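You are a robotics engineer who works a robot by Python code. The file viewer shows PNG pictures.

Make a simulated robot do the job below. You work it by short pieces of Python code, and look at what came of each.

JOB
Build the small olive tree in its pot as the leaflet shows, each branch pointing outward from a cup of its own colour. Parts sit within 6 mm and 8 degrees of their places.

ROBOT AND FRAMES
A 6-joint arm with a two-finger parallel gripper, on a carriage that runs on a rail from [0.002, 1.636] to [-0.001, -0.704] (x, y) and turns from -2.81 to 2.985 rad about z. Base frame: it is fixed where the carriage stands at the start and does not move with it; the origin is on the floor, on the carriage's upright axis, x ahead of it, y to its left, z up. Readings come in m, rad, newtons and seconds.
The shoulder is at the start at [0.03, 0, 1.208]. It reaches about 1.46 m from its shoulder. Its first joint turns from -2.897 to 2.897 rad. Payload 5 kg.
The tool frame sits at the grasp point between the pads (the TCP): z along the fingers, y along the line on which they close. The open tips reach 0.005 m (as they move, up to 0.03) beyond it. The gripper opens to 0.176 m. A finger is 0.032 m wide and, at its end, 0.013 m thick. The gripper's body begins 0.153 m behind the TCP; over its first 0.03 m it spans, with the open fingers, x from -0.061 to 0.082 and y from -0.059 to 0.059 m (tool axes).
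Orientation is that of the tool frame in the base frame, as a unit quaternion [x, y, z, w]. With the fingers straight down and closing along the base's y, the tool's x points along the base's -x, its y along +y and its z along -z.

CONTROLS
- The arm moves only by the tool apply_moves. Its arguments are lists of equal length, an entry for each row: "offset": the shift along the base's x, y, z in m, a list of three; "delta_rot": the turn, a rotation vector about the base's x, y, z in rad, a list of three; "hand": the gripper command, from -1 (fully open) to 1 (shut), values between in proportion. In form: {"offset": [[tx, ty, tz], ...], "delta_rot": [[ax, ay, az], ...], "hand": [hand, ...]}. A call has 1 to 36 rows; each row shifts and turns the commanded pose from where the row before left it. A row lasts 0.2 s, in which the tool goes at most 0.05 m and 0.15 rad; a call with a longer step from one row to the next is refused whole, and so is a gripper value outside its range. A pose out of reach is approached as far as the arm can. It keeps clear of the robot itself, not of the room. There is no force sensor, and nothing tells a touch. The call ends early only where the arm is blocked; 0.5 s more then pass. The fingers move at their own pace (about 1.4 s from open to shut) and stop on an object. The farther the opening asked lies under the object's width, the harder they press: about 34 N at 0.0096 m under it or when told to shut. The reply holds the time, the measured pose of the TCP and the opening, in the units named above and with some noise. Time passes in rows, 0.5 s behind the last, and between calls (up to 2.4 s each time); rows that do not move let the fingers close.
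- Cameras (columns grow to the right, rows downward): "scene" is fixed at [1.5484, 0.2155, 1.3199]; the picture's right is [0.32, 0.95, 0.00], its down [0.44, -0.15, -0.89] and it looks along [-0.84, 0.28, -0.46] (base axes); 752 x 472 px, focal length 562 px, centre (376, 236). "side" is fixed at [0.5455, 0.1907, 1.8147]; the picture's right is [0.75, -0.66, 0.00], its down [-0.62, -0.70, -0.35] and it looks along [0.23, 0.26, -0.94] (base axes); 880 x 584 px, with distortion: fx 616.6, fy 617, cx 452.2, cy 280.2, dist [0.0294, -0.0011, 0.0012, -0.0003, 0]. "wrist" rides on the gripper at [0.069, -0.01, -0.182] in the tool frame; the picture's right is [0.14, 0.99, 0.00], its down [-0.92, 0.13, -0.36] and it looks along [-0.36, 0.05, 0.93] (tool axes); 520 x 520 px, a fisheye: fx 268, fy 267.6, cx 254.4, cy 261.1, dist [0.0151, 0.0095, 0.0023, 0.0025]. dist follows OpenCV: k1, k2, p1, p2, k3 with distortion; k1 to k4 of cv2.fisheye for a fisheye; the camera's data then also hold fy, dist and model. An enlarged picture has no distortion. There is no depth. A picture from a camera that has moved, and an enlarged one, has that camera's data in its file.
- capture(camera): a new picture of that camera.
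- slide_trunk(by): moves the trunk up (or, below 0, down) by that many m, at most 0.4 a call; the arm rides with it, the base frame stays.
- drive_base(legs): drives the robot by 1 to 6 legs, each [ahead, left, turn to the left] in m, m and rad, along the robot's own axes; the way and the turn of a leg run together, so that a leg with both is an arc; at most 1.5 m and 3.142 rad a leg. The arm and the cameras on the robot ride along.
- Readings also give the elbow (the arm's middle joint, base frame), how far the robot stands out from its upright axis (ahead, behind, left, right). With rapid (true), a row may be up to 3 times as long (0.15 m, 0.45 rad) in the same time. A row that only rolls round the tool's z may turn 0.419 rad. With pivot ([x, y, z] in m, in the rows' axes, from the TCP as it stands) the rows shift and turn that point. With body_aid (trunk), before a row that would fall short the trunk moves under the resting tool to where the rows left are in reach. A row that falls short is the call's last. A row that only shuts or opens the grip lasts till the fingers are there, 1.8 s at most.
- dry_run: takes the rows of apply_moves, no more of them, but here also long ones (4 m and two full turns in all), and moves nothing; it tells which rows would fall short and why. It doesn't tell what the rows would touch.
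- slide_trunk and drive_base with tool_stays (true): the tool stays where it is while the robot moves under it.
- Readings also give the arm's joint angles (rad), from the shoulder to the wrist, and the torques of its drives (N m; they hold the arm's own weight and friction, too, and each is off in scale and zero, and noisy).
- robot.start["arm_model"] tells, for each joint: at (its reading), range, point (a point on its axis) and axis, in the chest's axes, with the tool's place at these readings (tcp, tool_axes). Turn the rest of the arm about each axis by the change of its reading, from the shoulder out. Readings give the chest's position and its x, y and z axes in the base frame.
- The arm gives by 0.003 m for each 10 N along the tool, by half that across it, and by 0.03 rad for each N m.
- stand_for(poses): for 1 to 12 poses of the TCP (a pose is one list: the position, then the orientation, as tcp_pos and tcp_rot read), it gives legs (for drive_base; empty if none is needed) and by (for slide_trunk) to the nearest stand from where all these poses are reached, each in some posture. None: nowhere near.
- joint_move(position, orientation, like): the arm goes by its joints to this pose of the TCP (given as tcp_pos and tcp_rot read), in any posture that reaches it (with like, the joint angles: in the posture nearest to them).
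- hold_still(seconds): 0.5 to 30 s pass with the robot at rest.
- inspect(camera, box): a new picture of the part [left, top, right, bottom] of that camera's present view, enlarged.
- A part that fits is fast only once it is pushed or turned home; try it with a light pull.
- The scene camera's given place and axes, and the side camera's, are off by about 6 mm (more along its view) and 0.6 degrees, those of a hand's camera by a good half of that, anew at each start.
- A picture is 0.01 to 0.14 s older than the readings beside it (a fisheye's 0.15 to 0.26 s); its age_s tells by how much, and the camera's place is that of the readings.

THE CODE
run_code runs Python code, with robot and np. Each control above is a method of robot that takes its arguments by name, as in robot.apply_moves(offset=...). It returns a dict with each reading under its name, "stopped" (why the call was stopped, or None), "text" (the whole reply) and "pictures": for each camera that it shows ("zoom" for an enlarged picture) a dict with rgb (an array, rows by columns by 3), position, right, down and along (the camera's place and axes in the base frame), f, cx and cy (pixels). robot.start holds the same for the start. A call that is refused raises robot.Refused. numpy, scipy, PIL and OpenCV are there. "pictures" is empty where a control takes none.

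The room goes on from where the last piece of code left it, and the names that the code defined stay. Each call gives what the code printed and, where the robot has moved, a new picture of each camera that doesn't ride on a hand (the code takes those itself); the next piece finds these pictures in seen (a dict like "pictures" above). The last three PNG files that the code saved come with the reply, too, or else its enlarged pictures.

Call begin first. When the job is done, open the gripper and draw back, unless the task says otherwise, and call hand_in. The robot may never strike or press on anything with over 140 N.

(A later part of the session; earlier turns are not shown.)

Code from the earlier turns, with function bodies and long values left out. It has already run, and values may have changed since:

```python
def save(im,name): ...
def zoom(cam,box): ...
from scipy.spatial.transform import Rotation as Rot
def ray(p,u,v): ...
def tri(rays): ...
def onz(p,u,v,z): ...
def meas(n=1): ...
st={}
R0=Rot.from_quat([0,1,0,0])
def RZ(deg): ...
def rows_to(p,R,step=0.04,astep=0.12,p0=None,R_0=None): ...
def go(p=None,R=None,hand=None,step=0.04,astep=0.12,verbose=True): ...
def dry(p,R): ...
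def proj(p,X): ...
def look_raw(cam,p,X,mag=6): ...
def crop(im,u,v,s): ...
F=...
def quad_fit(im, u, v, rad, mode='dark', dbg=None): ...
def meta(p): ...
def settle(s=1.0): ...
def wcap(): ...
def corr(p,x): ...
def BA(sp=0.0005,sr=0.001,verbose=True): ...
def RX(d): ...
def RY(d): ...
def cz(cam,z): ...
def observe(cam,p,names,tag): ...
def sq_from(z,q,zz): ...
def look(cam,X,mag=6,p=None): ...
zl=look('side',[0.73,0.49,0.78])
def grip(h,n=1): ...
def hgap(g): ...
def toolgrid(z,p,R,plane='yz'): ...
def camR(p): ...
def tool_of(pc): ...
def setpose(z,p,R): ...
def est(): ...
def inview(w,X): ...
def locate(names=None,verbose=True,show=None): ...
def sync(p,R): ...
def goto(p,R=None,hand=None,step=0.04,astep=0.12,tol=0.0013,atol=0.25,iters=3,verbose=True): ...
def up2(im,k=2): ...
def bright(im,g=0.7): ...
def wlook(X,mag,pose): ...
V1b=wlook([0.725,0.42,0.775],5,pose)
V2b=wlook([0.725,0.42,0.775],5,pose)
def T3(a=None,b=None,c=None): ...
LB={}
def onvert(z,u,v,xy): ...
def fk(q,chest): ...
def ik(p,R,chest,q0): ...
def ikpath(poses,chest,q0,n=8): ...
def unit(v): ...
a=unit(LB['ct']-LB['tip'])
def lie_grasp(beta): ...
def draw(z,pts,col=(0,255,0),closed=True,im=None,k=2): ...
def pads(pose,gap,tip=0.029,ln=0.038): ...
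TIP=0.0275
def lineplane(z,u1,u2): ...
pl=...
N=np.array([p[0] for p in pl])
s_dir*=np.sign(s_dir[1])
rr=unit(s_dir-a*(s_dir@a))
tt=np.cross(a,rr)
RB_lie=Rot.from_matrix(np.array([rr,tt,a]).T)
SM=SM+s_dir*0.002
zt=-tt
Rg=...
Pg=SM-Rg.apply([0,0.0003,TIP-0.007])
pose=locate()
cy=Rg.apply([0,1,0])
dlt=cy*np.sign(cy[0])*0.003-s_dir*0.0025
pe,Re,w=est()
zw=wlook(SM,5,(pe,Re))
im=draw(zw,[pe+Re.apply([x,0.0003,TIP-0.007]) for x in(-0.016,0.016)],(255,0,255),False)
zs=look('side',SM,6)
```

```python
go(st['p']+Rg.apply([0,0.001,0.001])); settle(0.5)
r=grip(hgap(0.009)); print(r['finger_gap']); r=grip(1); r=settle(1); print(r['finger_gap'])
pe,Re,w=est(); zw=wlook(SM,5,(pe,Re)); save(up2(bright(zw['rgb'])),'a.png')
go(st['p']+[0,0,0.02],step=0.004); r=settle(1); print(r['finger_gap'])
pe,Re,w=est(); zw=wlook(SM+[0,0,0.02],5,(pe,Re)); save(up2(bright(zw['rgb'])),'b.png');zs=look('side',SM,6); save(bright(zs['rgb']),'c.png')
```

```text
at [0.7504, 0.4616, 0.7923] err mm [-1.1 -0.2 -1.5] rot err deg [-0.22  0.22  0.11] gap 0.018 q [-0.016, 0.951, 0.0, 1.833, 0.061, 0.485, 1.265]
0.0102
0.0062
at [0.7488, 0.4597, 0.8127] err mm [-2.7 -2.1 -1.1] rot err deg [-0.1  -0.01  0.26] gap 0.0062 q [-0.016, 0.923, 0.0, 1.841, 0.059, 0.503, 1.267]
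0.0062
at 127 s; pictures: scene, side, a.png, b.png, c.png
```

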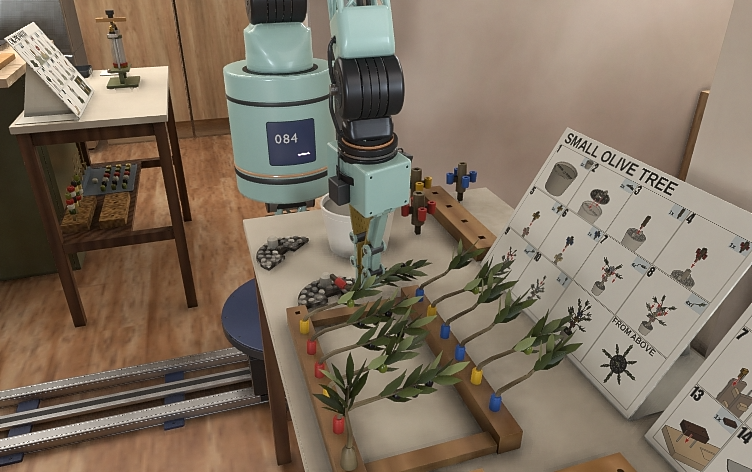

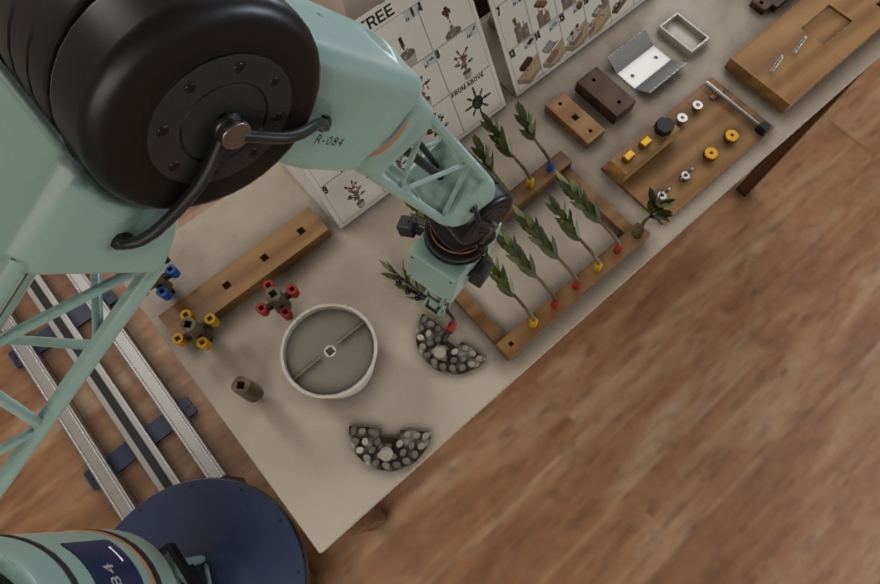

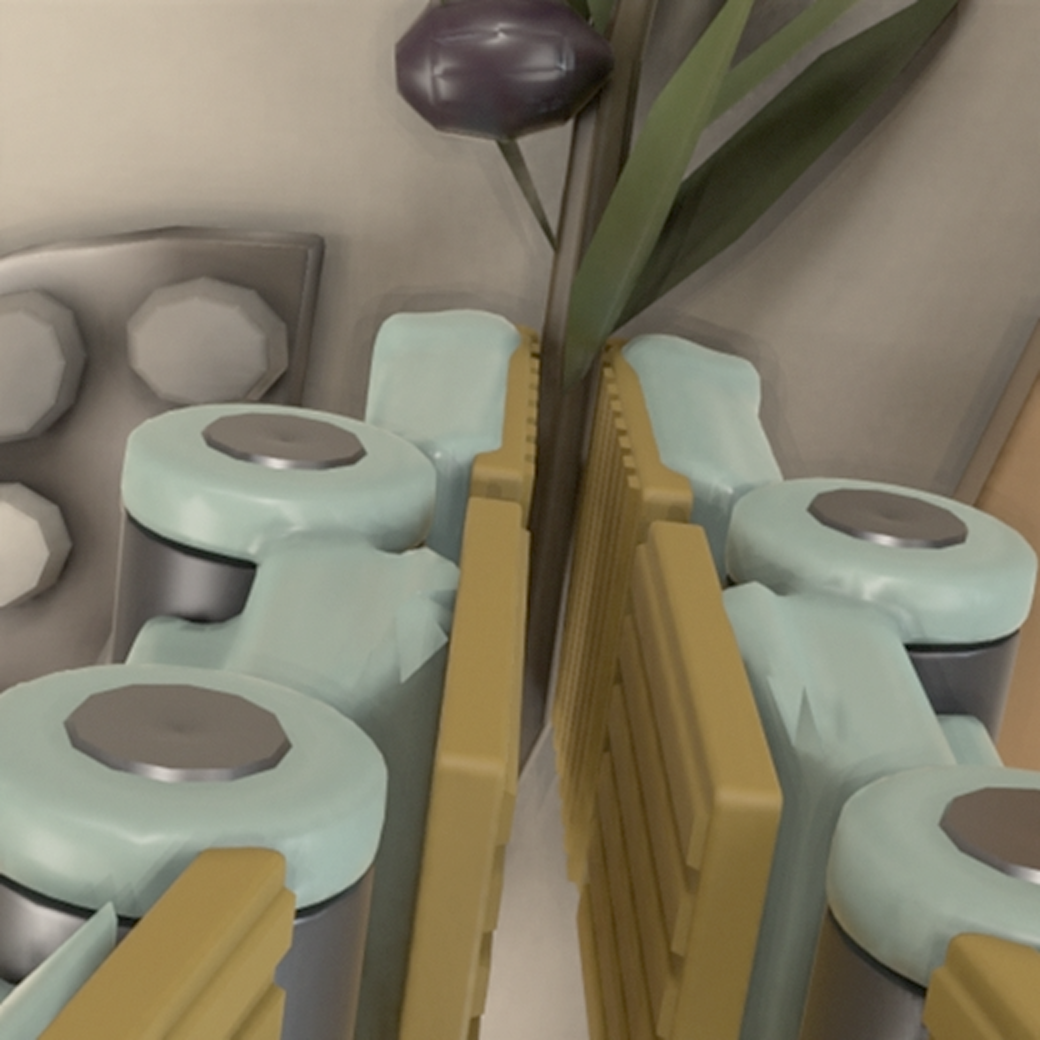

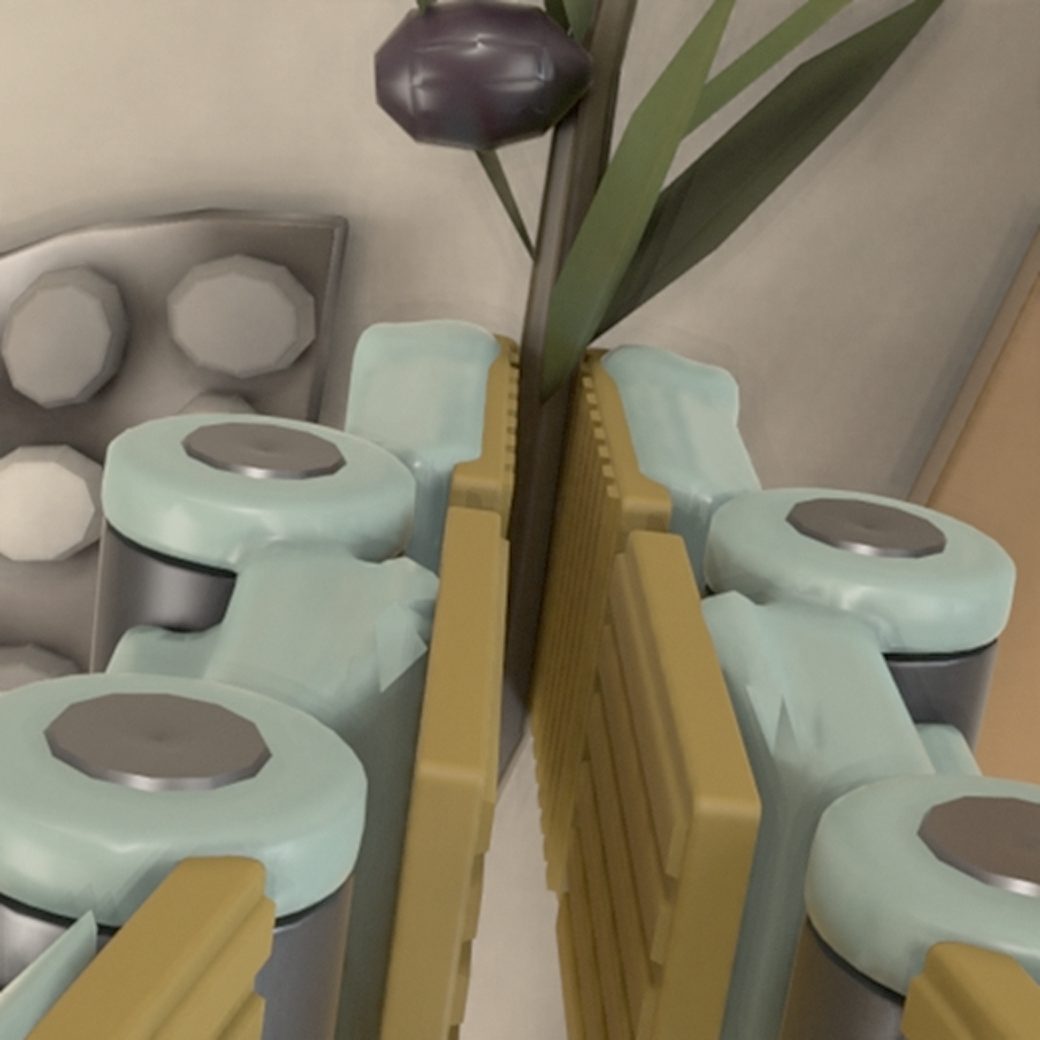

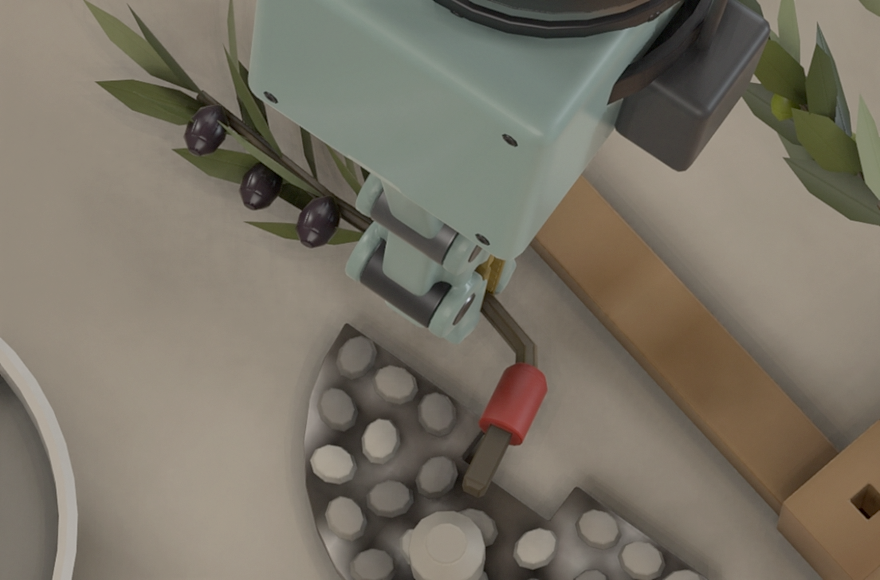

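```python
Hp=Rg.inv().apply(LB['cb']-SM)+[0.004,0.0003,TIP-0.007]; HR=Rg.inv()*RB_lie   # branch in tool
def tool_for(Xb,Rb,Hp,HR):
    R=Rb*HR.inv(); return np.array(Xb)-R.apply(Hp),R
go([0.745,0.45,0.95]); go([0.73,0.36,1.0])
p,R=tool_for(F['rack']+[0,0,0.04],RZ(180),Hp,HR); print(p,R.as_matrix())
print(dry([0.76,0.30,1.0],R))
go([0.76,0.30,1.0],R,astep=0.08)
goto(p+[0,0,0.05],R,iters=2); 
```

```text
at [0.7418, 0.4493, 0.9491] err mm [-3.2 -0.7 -0.9] rot err deg [-0.08 -0.18  0.16] gap 0.0062 q [-0.002, 0.738, 0.0, 1.859, 0.044, 0.67, 1.271]
at [0.7256, 0.3606, 0.9989] err mm [-4.4  0.6 -1.1] rot err deg [ 0.13 -0.06 -0.17] gap 0.0062 q [0.124, 0.668, 0.0, 1.864, 0.026, 0.738, 1.162]
[0.7595 0.3109 0.8665] [[-0.9884  0.1519  0.    ]
 [-0.     -0.      1.    ]
 [ 0.1519  0.9884  0.    ]]
every row is in reach
at [0.7594, 0.2999, 1.0004] err mm [-0.6 -0.1  0.4] rot err deg [ 0.32  0.03 -0.02] gap 0.0062 q [0.574, 1.203, 0.0, 1.477, 1.042, 1.822, -1.025]
goto [0.7595 0.3109 0.9165] err mm [0.8 0.3 0.1] deg [-0.36  0.18 -0.15] n 2 gap 0.0062 q [0.564, 1.307, 0.0, 1.428, 1.038, 1.78, -1.068]
at 138 s; pictures: scene, side
```

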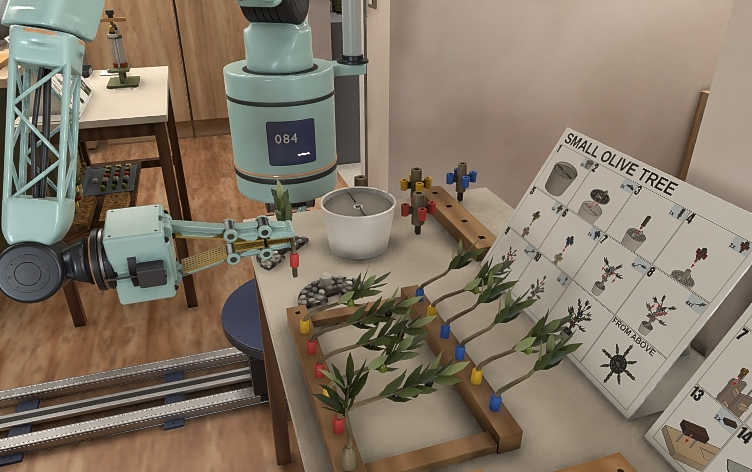

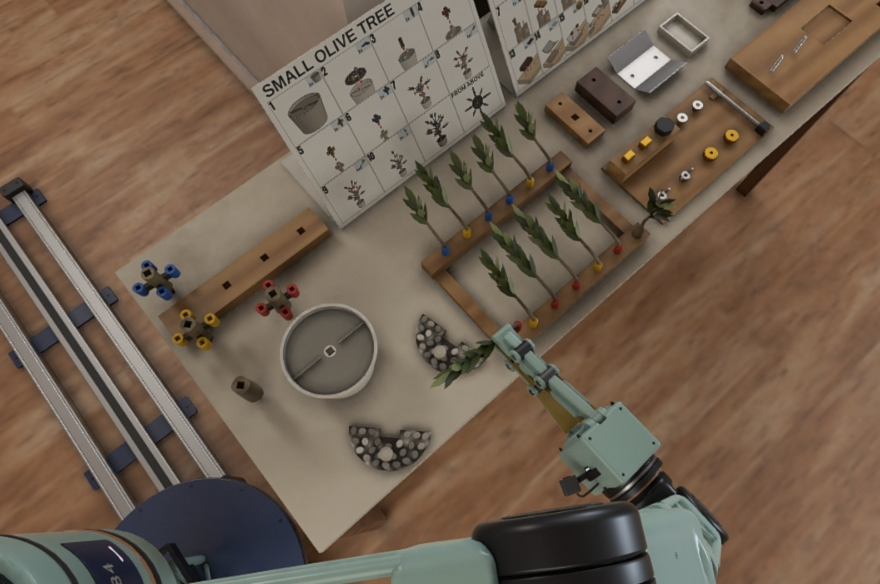

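```python
def circ(c,R,r,n=24): return [c+R.apply([r*np.cos(t),r*np.sin(t),0]) for t in np.linspace(0,2*np.pi,n,endpoint=False)]
def sqr(c,R,h): return [c+R.apply([x*h,y*h,0]) for x,y in[(1,1),(-1,1),(-1,-1),(1,-1)]]
def draw_branch(z,Xb,Rb,im=None,k=2,col=(0,255,0)):
    im=draw(z,circ(Xb,Rb,0.0067),col,im=im,k=k); im=draw(z,circ(Xb+Rb.apply([0,0,0.018]),Rb,0.0067),col,im=im,k=k)
    im=draw(z,sqr(Xb+Rb.apply([0,0,-0.019]),Rb,0.0035),col,im=im,k=k)
    return im
def centre_crop(im,z,X,k,s):
    u,v=proj(z,X)*k; return crop(im,u,v,s)
goto(p+[0,0,-0.014],R,iters=2,step=0.01); pose=locate()
Xb=pose[0]+pose[1].apply(Hp); Rb=pose[1]*HR; print(Xb)
Z={}
ims=[]
for cam,k in(('scene',3),('wrist',3),('side',3)):
    z=wlook(Xb+[0,0,-0.01],6,pose) if cam=='wrist' else look(cam,Xb+[0,0,-0.01]); Z[cam]=z
    im=draw_branch(z,Xb,Rb,k=k); im=draw(z,sqr(F['rack'],RZ(0),0.004),(0,255,255),im=im,k=k)
    ims.append(centre_crop(im,z,Xb+[0,0,-0.005],k,330))
save(np.hstack(ims),'a.png')
```

```text
goto [0.7595 0.3109 0.8525] err mm [ 0.8  0.4 -1.6] deg [ 0.18 -0.02 -0.12] n 2 gap 0.0062 q [0.562, 1.407, 0.0, 1.353, 1.037, 1.775, -1.091]
 located [0.7591 0.3119 0.8513] vs cmd mm [-0.47  0.95 -1.27] deg [ 0.19 -0.02 -0.12] | shift [-1.2  0.6  0.3  0.1  0.1  0.1] ['rack'] maxres 0.04
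[0.7923 0.3314 0.8152]
at 142 s; pictures: scene, side, a.png
```

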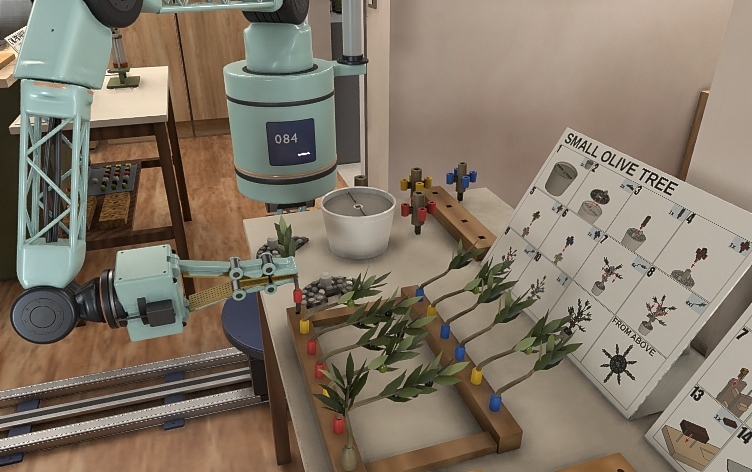

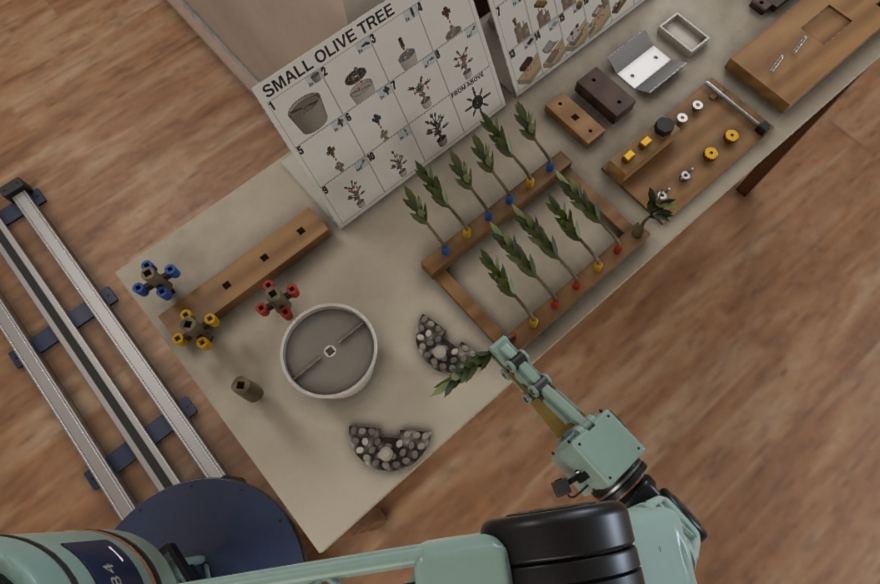

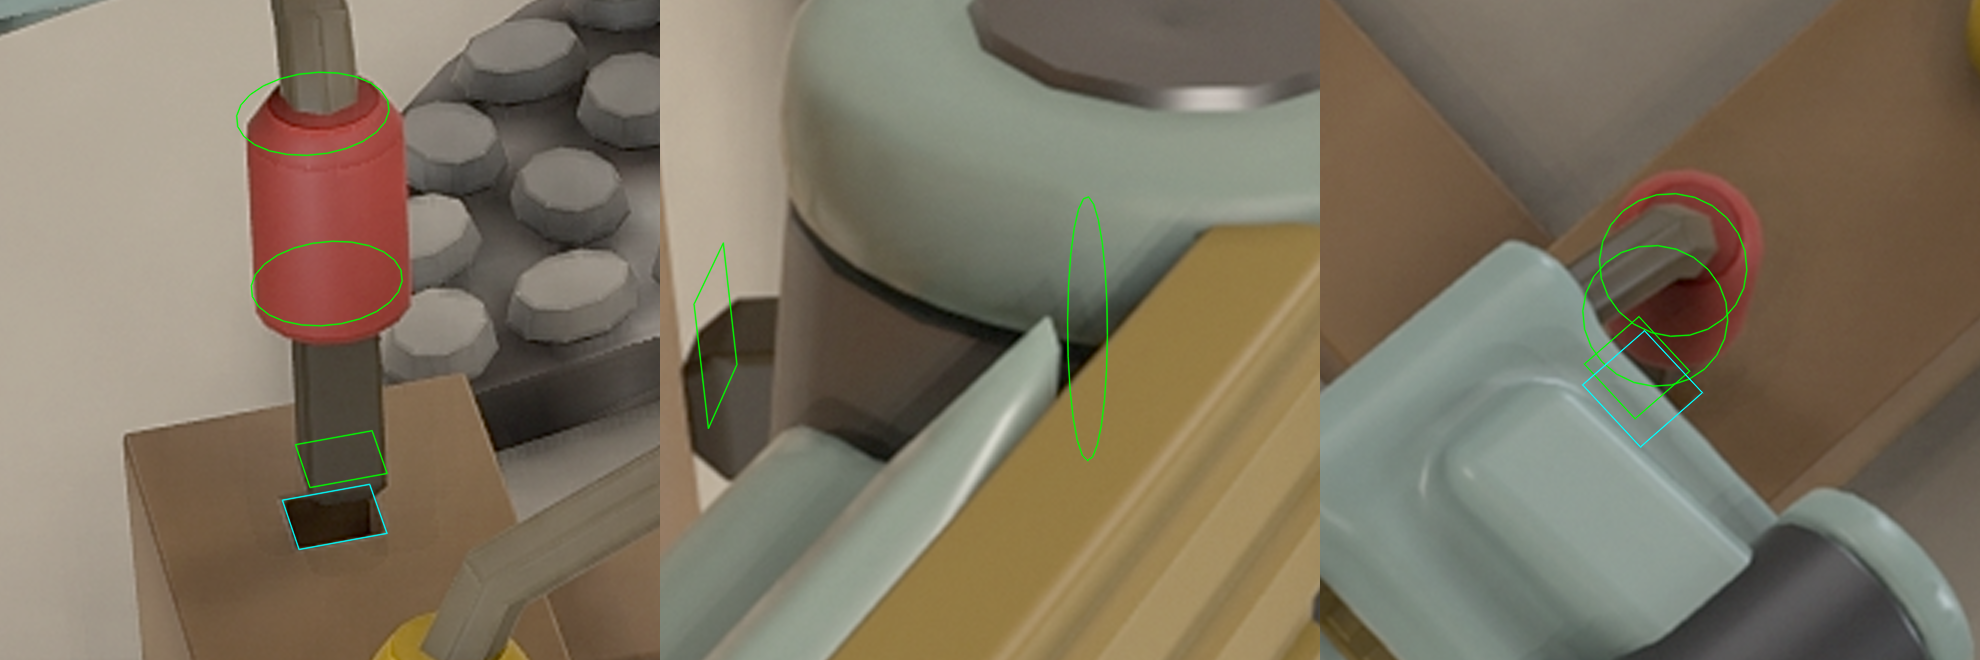

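```python
Xb2=np.array([0.7948,0.3312,0.8150]); Rb2=RX(-1.5)*Rb
Hp=pose[1].inv().apply(Xb2-pose[0]); HR=pose[1].inv()*Rb2
sync(*pose)
p,R=tool_for(F['rack']+[0,0,0.0225],RZ(180),Hp,HR)
go(p,R); settle(1)
def draw_branch(z,Xb,Rb,im=None,k=2,col=(0,255,0)):
    im=draw(z,circ(Xb,Rb,0.007),col,im=im,k=k); im=draw(z,circ(Xb+Rb.apply([0,0,0.017]),Rb,0.007),col,im=im,k=k)
    im=draw(z,sqr(Xb+Rb.apply([0,0,-0.0185]),Rb,0.0035),col,im=im,k=k)
    return im
def check_rack(pose):
    Xb=pose[0]+pose[1].apply(Hp); Rb=pose[1]*HR; print(Xb,(Xb-F['rack'])*1000,Rb.as_euler('xyz',degrees=True))
    ims=[]
    for cam,k in(('scene',3),('wrist',2),('side',3)):
        z=wlook(F['rack'],6,pose) if cam=='wrist' else look(cam,Xb+[0,0,-0.01]); Z[cam]=z
        im=draw_branch(z,Xb,Rb,k=k); im=draw(z,sqr(F['rack'],RZ(0),0.004),(0,255,255),im=im,k=k)
        ims.append(centre_crop(im,z,F['rack']+[0,0,0.012],k,330))
    save(np.hstack(ims),'a.png')
pose=locate(); check_rack(pose)
```

```text
at [0.7592, 0.308, 0.8488] err mm [ 2.2 -2.2  0.1] rot err deg [-0.19 -0.06  0.14] gap 0.0062 q [0.565, 1.422, 0.0, 1.335, 1.037, 1.801, -1.089]
 located [0.7587 0.3085 0.8481] vs cmd mm [ 1.75 -1.76 -0.61] deg [-0.08  0.01  0.11] | shift [0. 0. 0. 0. 0. 0.] [] maxres None
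[0.7944 0.3287 0.8122] [ 1.7038 -1.7361 21.8559] [   0.0811   -0.0058 -179.8856]
at 144 s; pictures: scene, side, a.png
```

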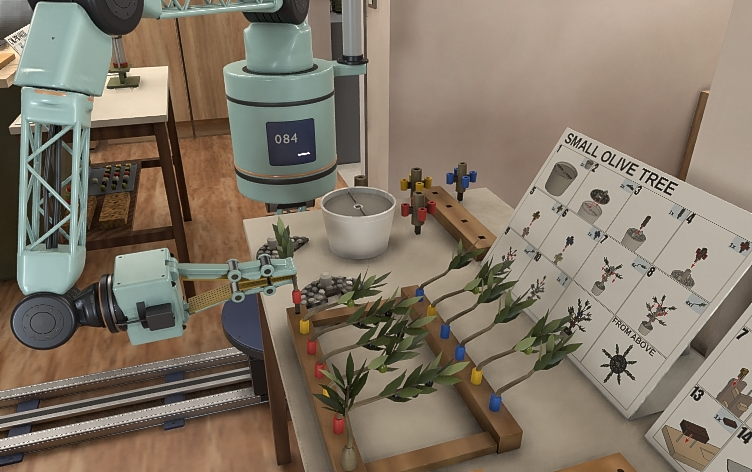

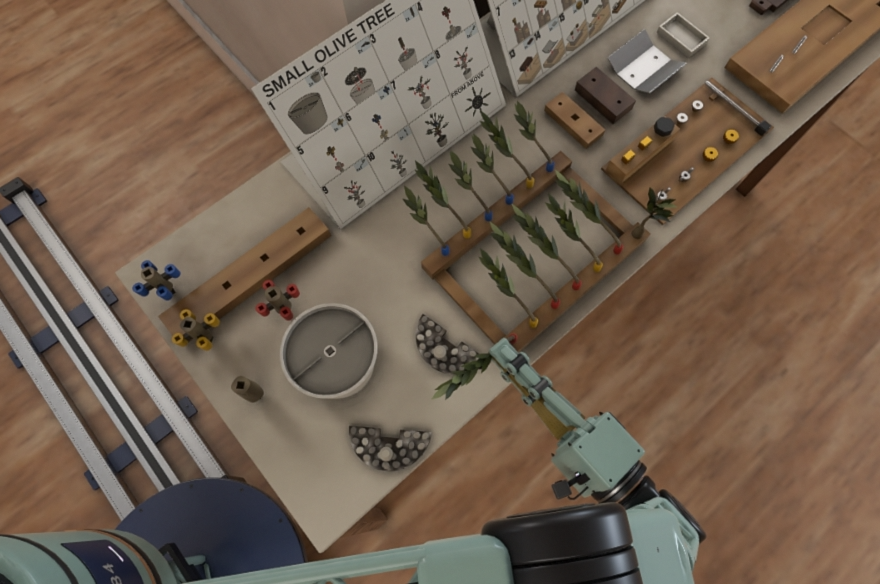

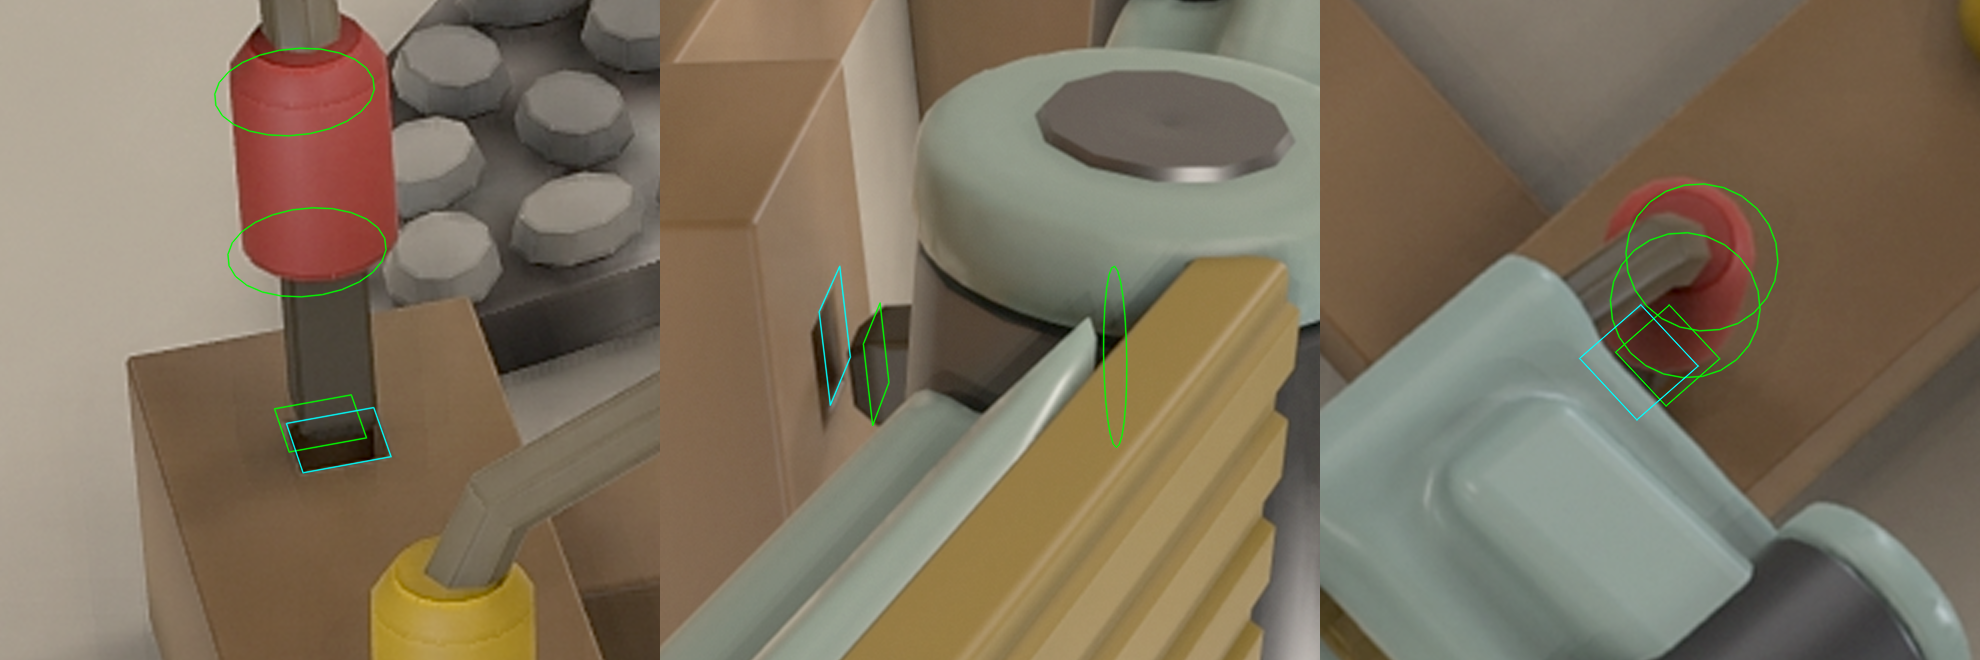

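```python
print(st['last']['joint torques'])
go(st['p']+[-0.0006,0,0]); go(st['p']+[0,0,-0.011],step=0.002); r=settle(1); print(r['joint torques'])
pe,Re,w=est(); check_rack((pe,Re))
```

```text
[2.38, -72.67, -2.76, -3.6, 1.28, 3.16, -0.54]
at [0.7573, 0.3106, 0.8492] err mm [0.9 0.4 0.5] rot err deg [-0.03  0.02  0.05] gap 0.0062 q [0.565, 1.421, 0.0, 1.34, 1.037, 1.798, -1.093]
at [0.7577, 0.3082, 0.8369] err mm [ 1.3 -2.  -0.8] rot err deg [-0.1   0.03  0.22] gap 0.0062 q [0.565, 1.438, 0.0, 1.323, 1.035, 1.798, -1.093]
[2.47, -72.88, -2.86, -3.61, 1.26, 3.22, -0.57]
[0.793  0.3292 0.8016] [ 0.3675 -1.2029 11.2197] [   0.1059   -0.0404 -179.8363]
at 147 s; pictures: scene, side, a.png
```

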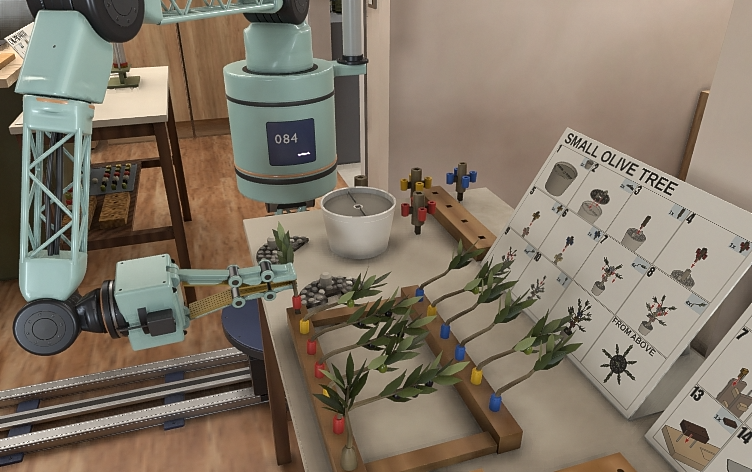

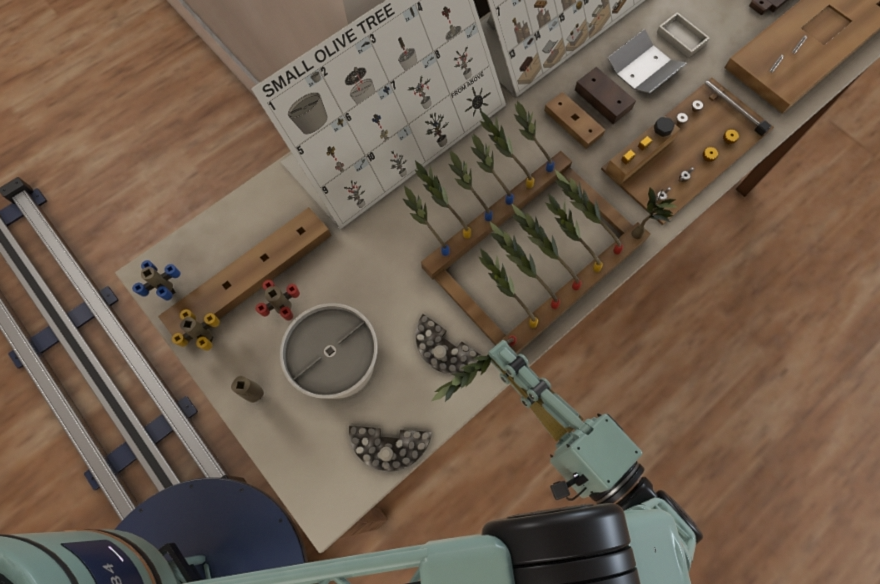

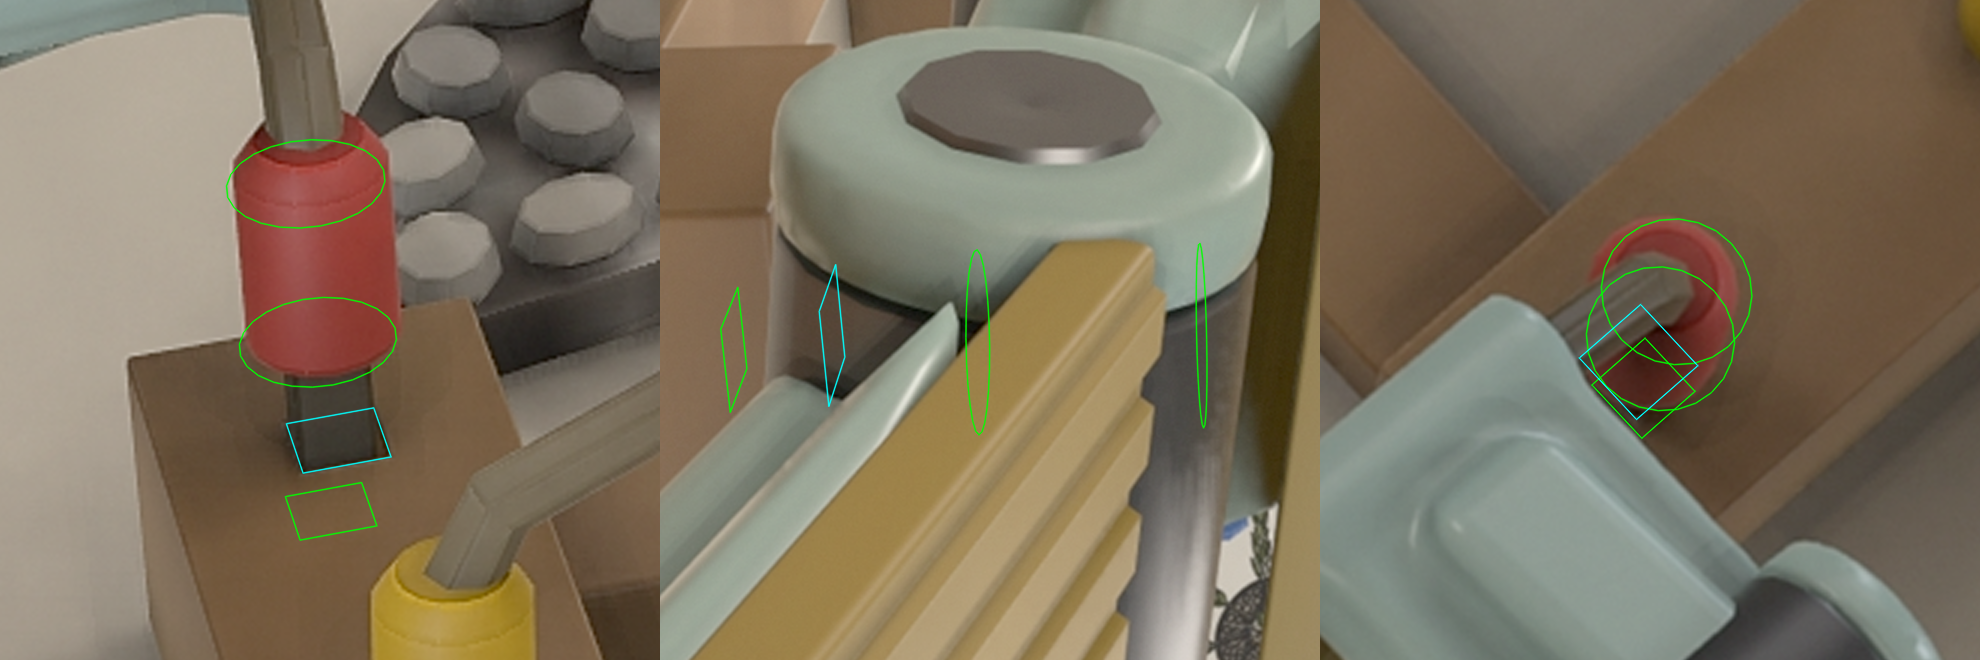

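```python
go(st['p']+[0,0,-0.0115],step=0.002); r=settle(1); print(r['joint torques'])
grip(hgap(0.02)); r=settle(0.5); print(r['finger_gap'],r['joint torques'])
go(st['p']+[0,-0.04,0],step=0.01); go(st['p']+[0,-0.02,0.15])
z=look('scene',F['rack']+[-0.02,0,0.02]); im=draw_branch(z,F['rack'],RZ(180)); save(im,'a.png')
z=look('side',F['rack']+[-0.07,0.02,0.02]); im=draw_branch(z,F['rack'],RZ(180),k=1); save(im,'b.png')
```

```text
at [0.759, 0.3094, 0.8266] err mm [ 2.6 -0.8  0.4] rot err deg [ 0.14 -0.14  0.2 ] gap 0.0062 q [0.565, 1.456, 0.0, 1.306, 1.035, 1.801, -1.094]
[2.29, -71.07, -2.97, -3.64, 0.94, 2.32, -0.4]
0.02 [2.47, -72.77, -2.86, -3.82, 1.25, 3.22, -0.54]
at [0.7571, 0.2684, 0.8249] err mm [ 0.7 -1.8 -1.3] rot err deg [-0.01 -0.06  0.29] gap 0.02 q [0.604, 1.475, 0.0, 1.232, 1.009, 1.84, -1.056]
at [0.7579, 0.2506, 0.9753] err mm [ 1.5  0.4 -0.9] rot err deg [-0.69  0.1   0.02] gap 0.02 q [0.621, 1.264, 0.0, 1.377, 1.009, 1.871, -1.0]
at 153 s; pictures: scene, side, a.png, b.png
```

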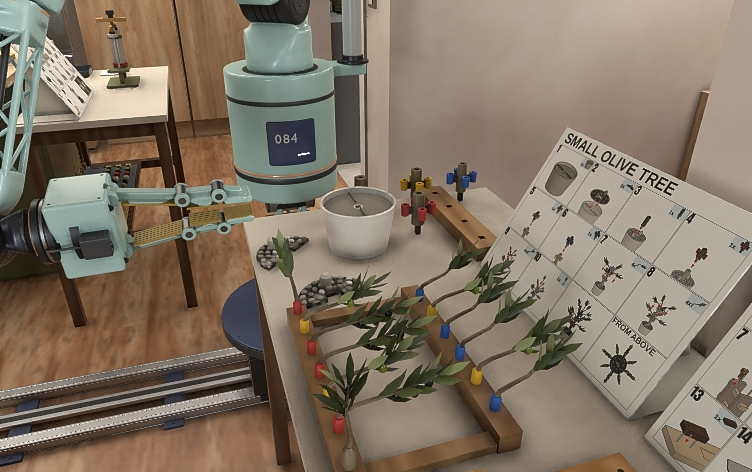

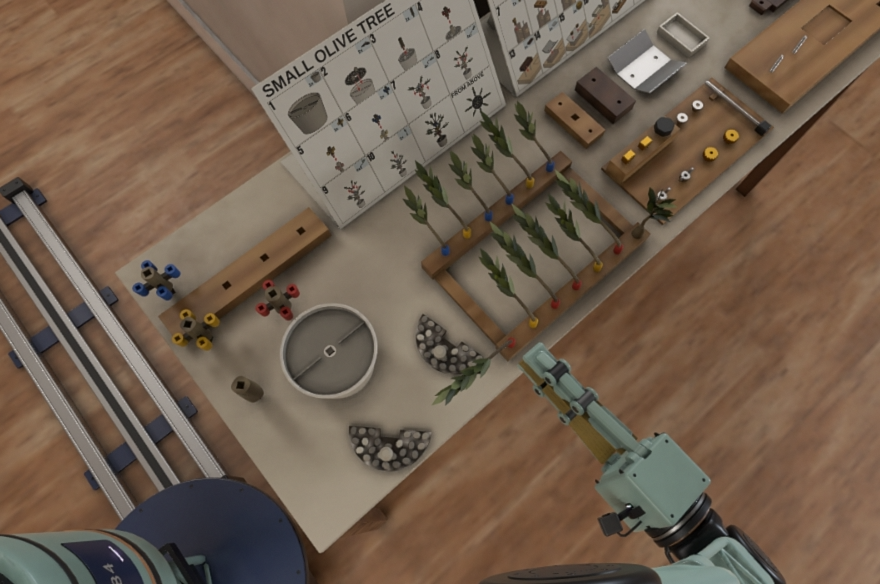

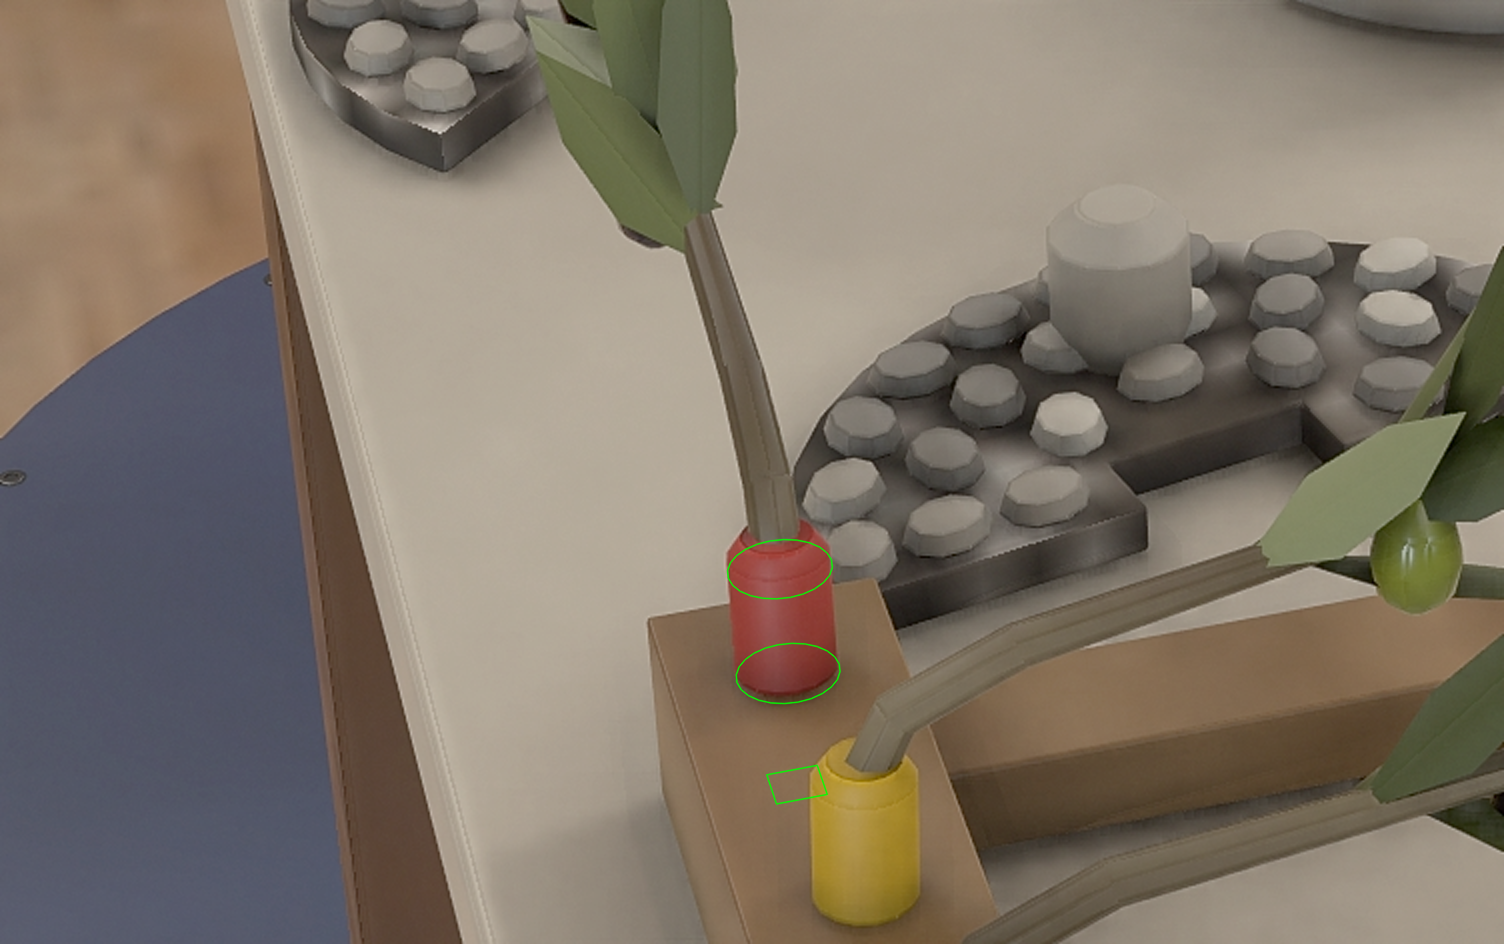

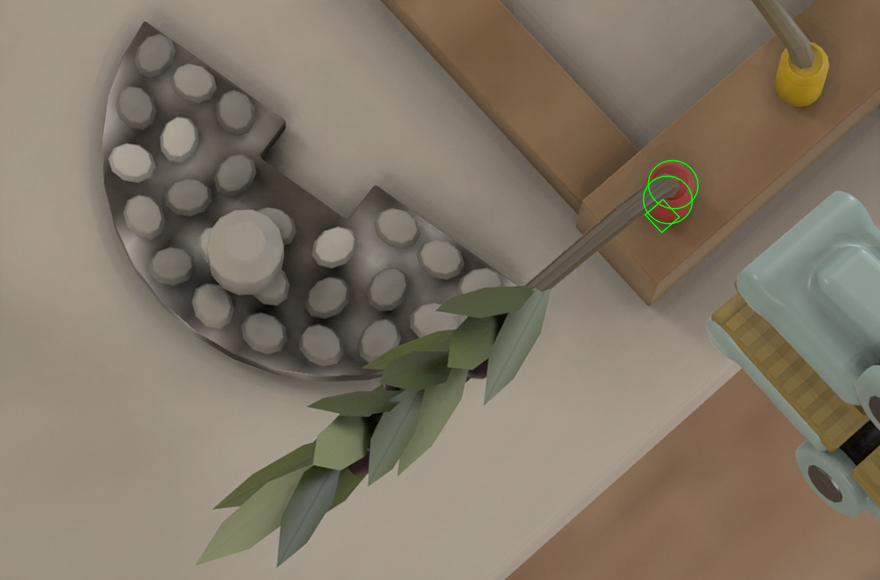

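```python
zB=z
go([0.70,0.28,1.05]); print(dry([0.60,0.36,1.0],R0)); go([0.60,0.36,1.0],R0)
grip(hgap(0.05))
goto([0.58,0.40,0.95],R0,iters=2); pose=locate()
zA=wlook([0.545,0.35,0.766],4,pose); save(up2(bright(zA['rgb'])),'a.png')
zP=wlook(F['pot'],2.6,pose); save(up2(bright(zP['rgb'])),'b.png')
zA2=look('side',[0.545,0.35,0.766]); save(bright(zA2['rgb']),'c.png')
```

```text
at [0.7012, 0.2807, 1.0488] err mm [ 1.2  0.7 -1.2] rot err deg [-0.24 -0.21 -0.51] gap 0.02 q [0.634, 1.114, 0.0, 1.614, 0.986, 1.831, -1.079]
every row is in reach
at [0.6012, 0.3585, 0.9999] err mm [ 1.2 -1.5 -0.1] rot err deg [-0.11  0.    0.  ] gap 0.02 q [0.143, 0.513, 0.0, 2.243, -0.009, 0.384, -0.145]
goto [0.58 0.4  0.95] err mm [0.  0.8 1. ] deg [-0.02  0.08  0.21] n 2 gap 0.05 q [0.075, 0.576, 0.0, 2.314, -0.01, 0.251, -0.075]
 located [0.5799 0.4002 0.9511] vs cmd mm [-0.12  0.16  1.1 ] deg [-0.07  0.08  0.13] | shift [-0.2 -0.6  0.1 -0.9  0.  -1.4] ['pot', 'red', 'b2', 'b3'] maxres 0.23
at 162 s; pictures: scene, side, a.png, b.png, c.png
```

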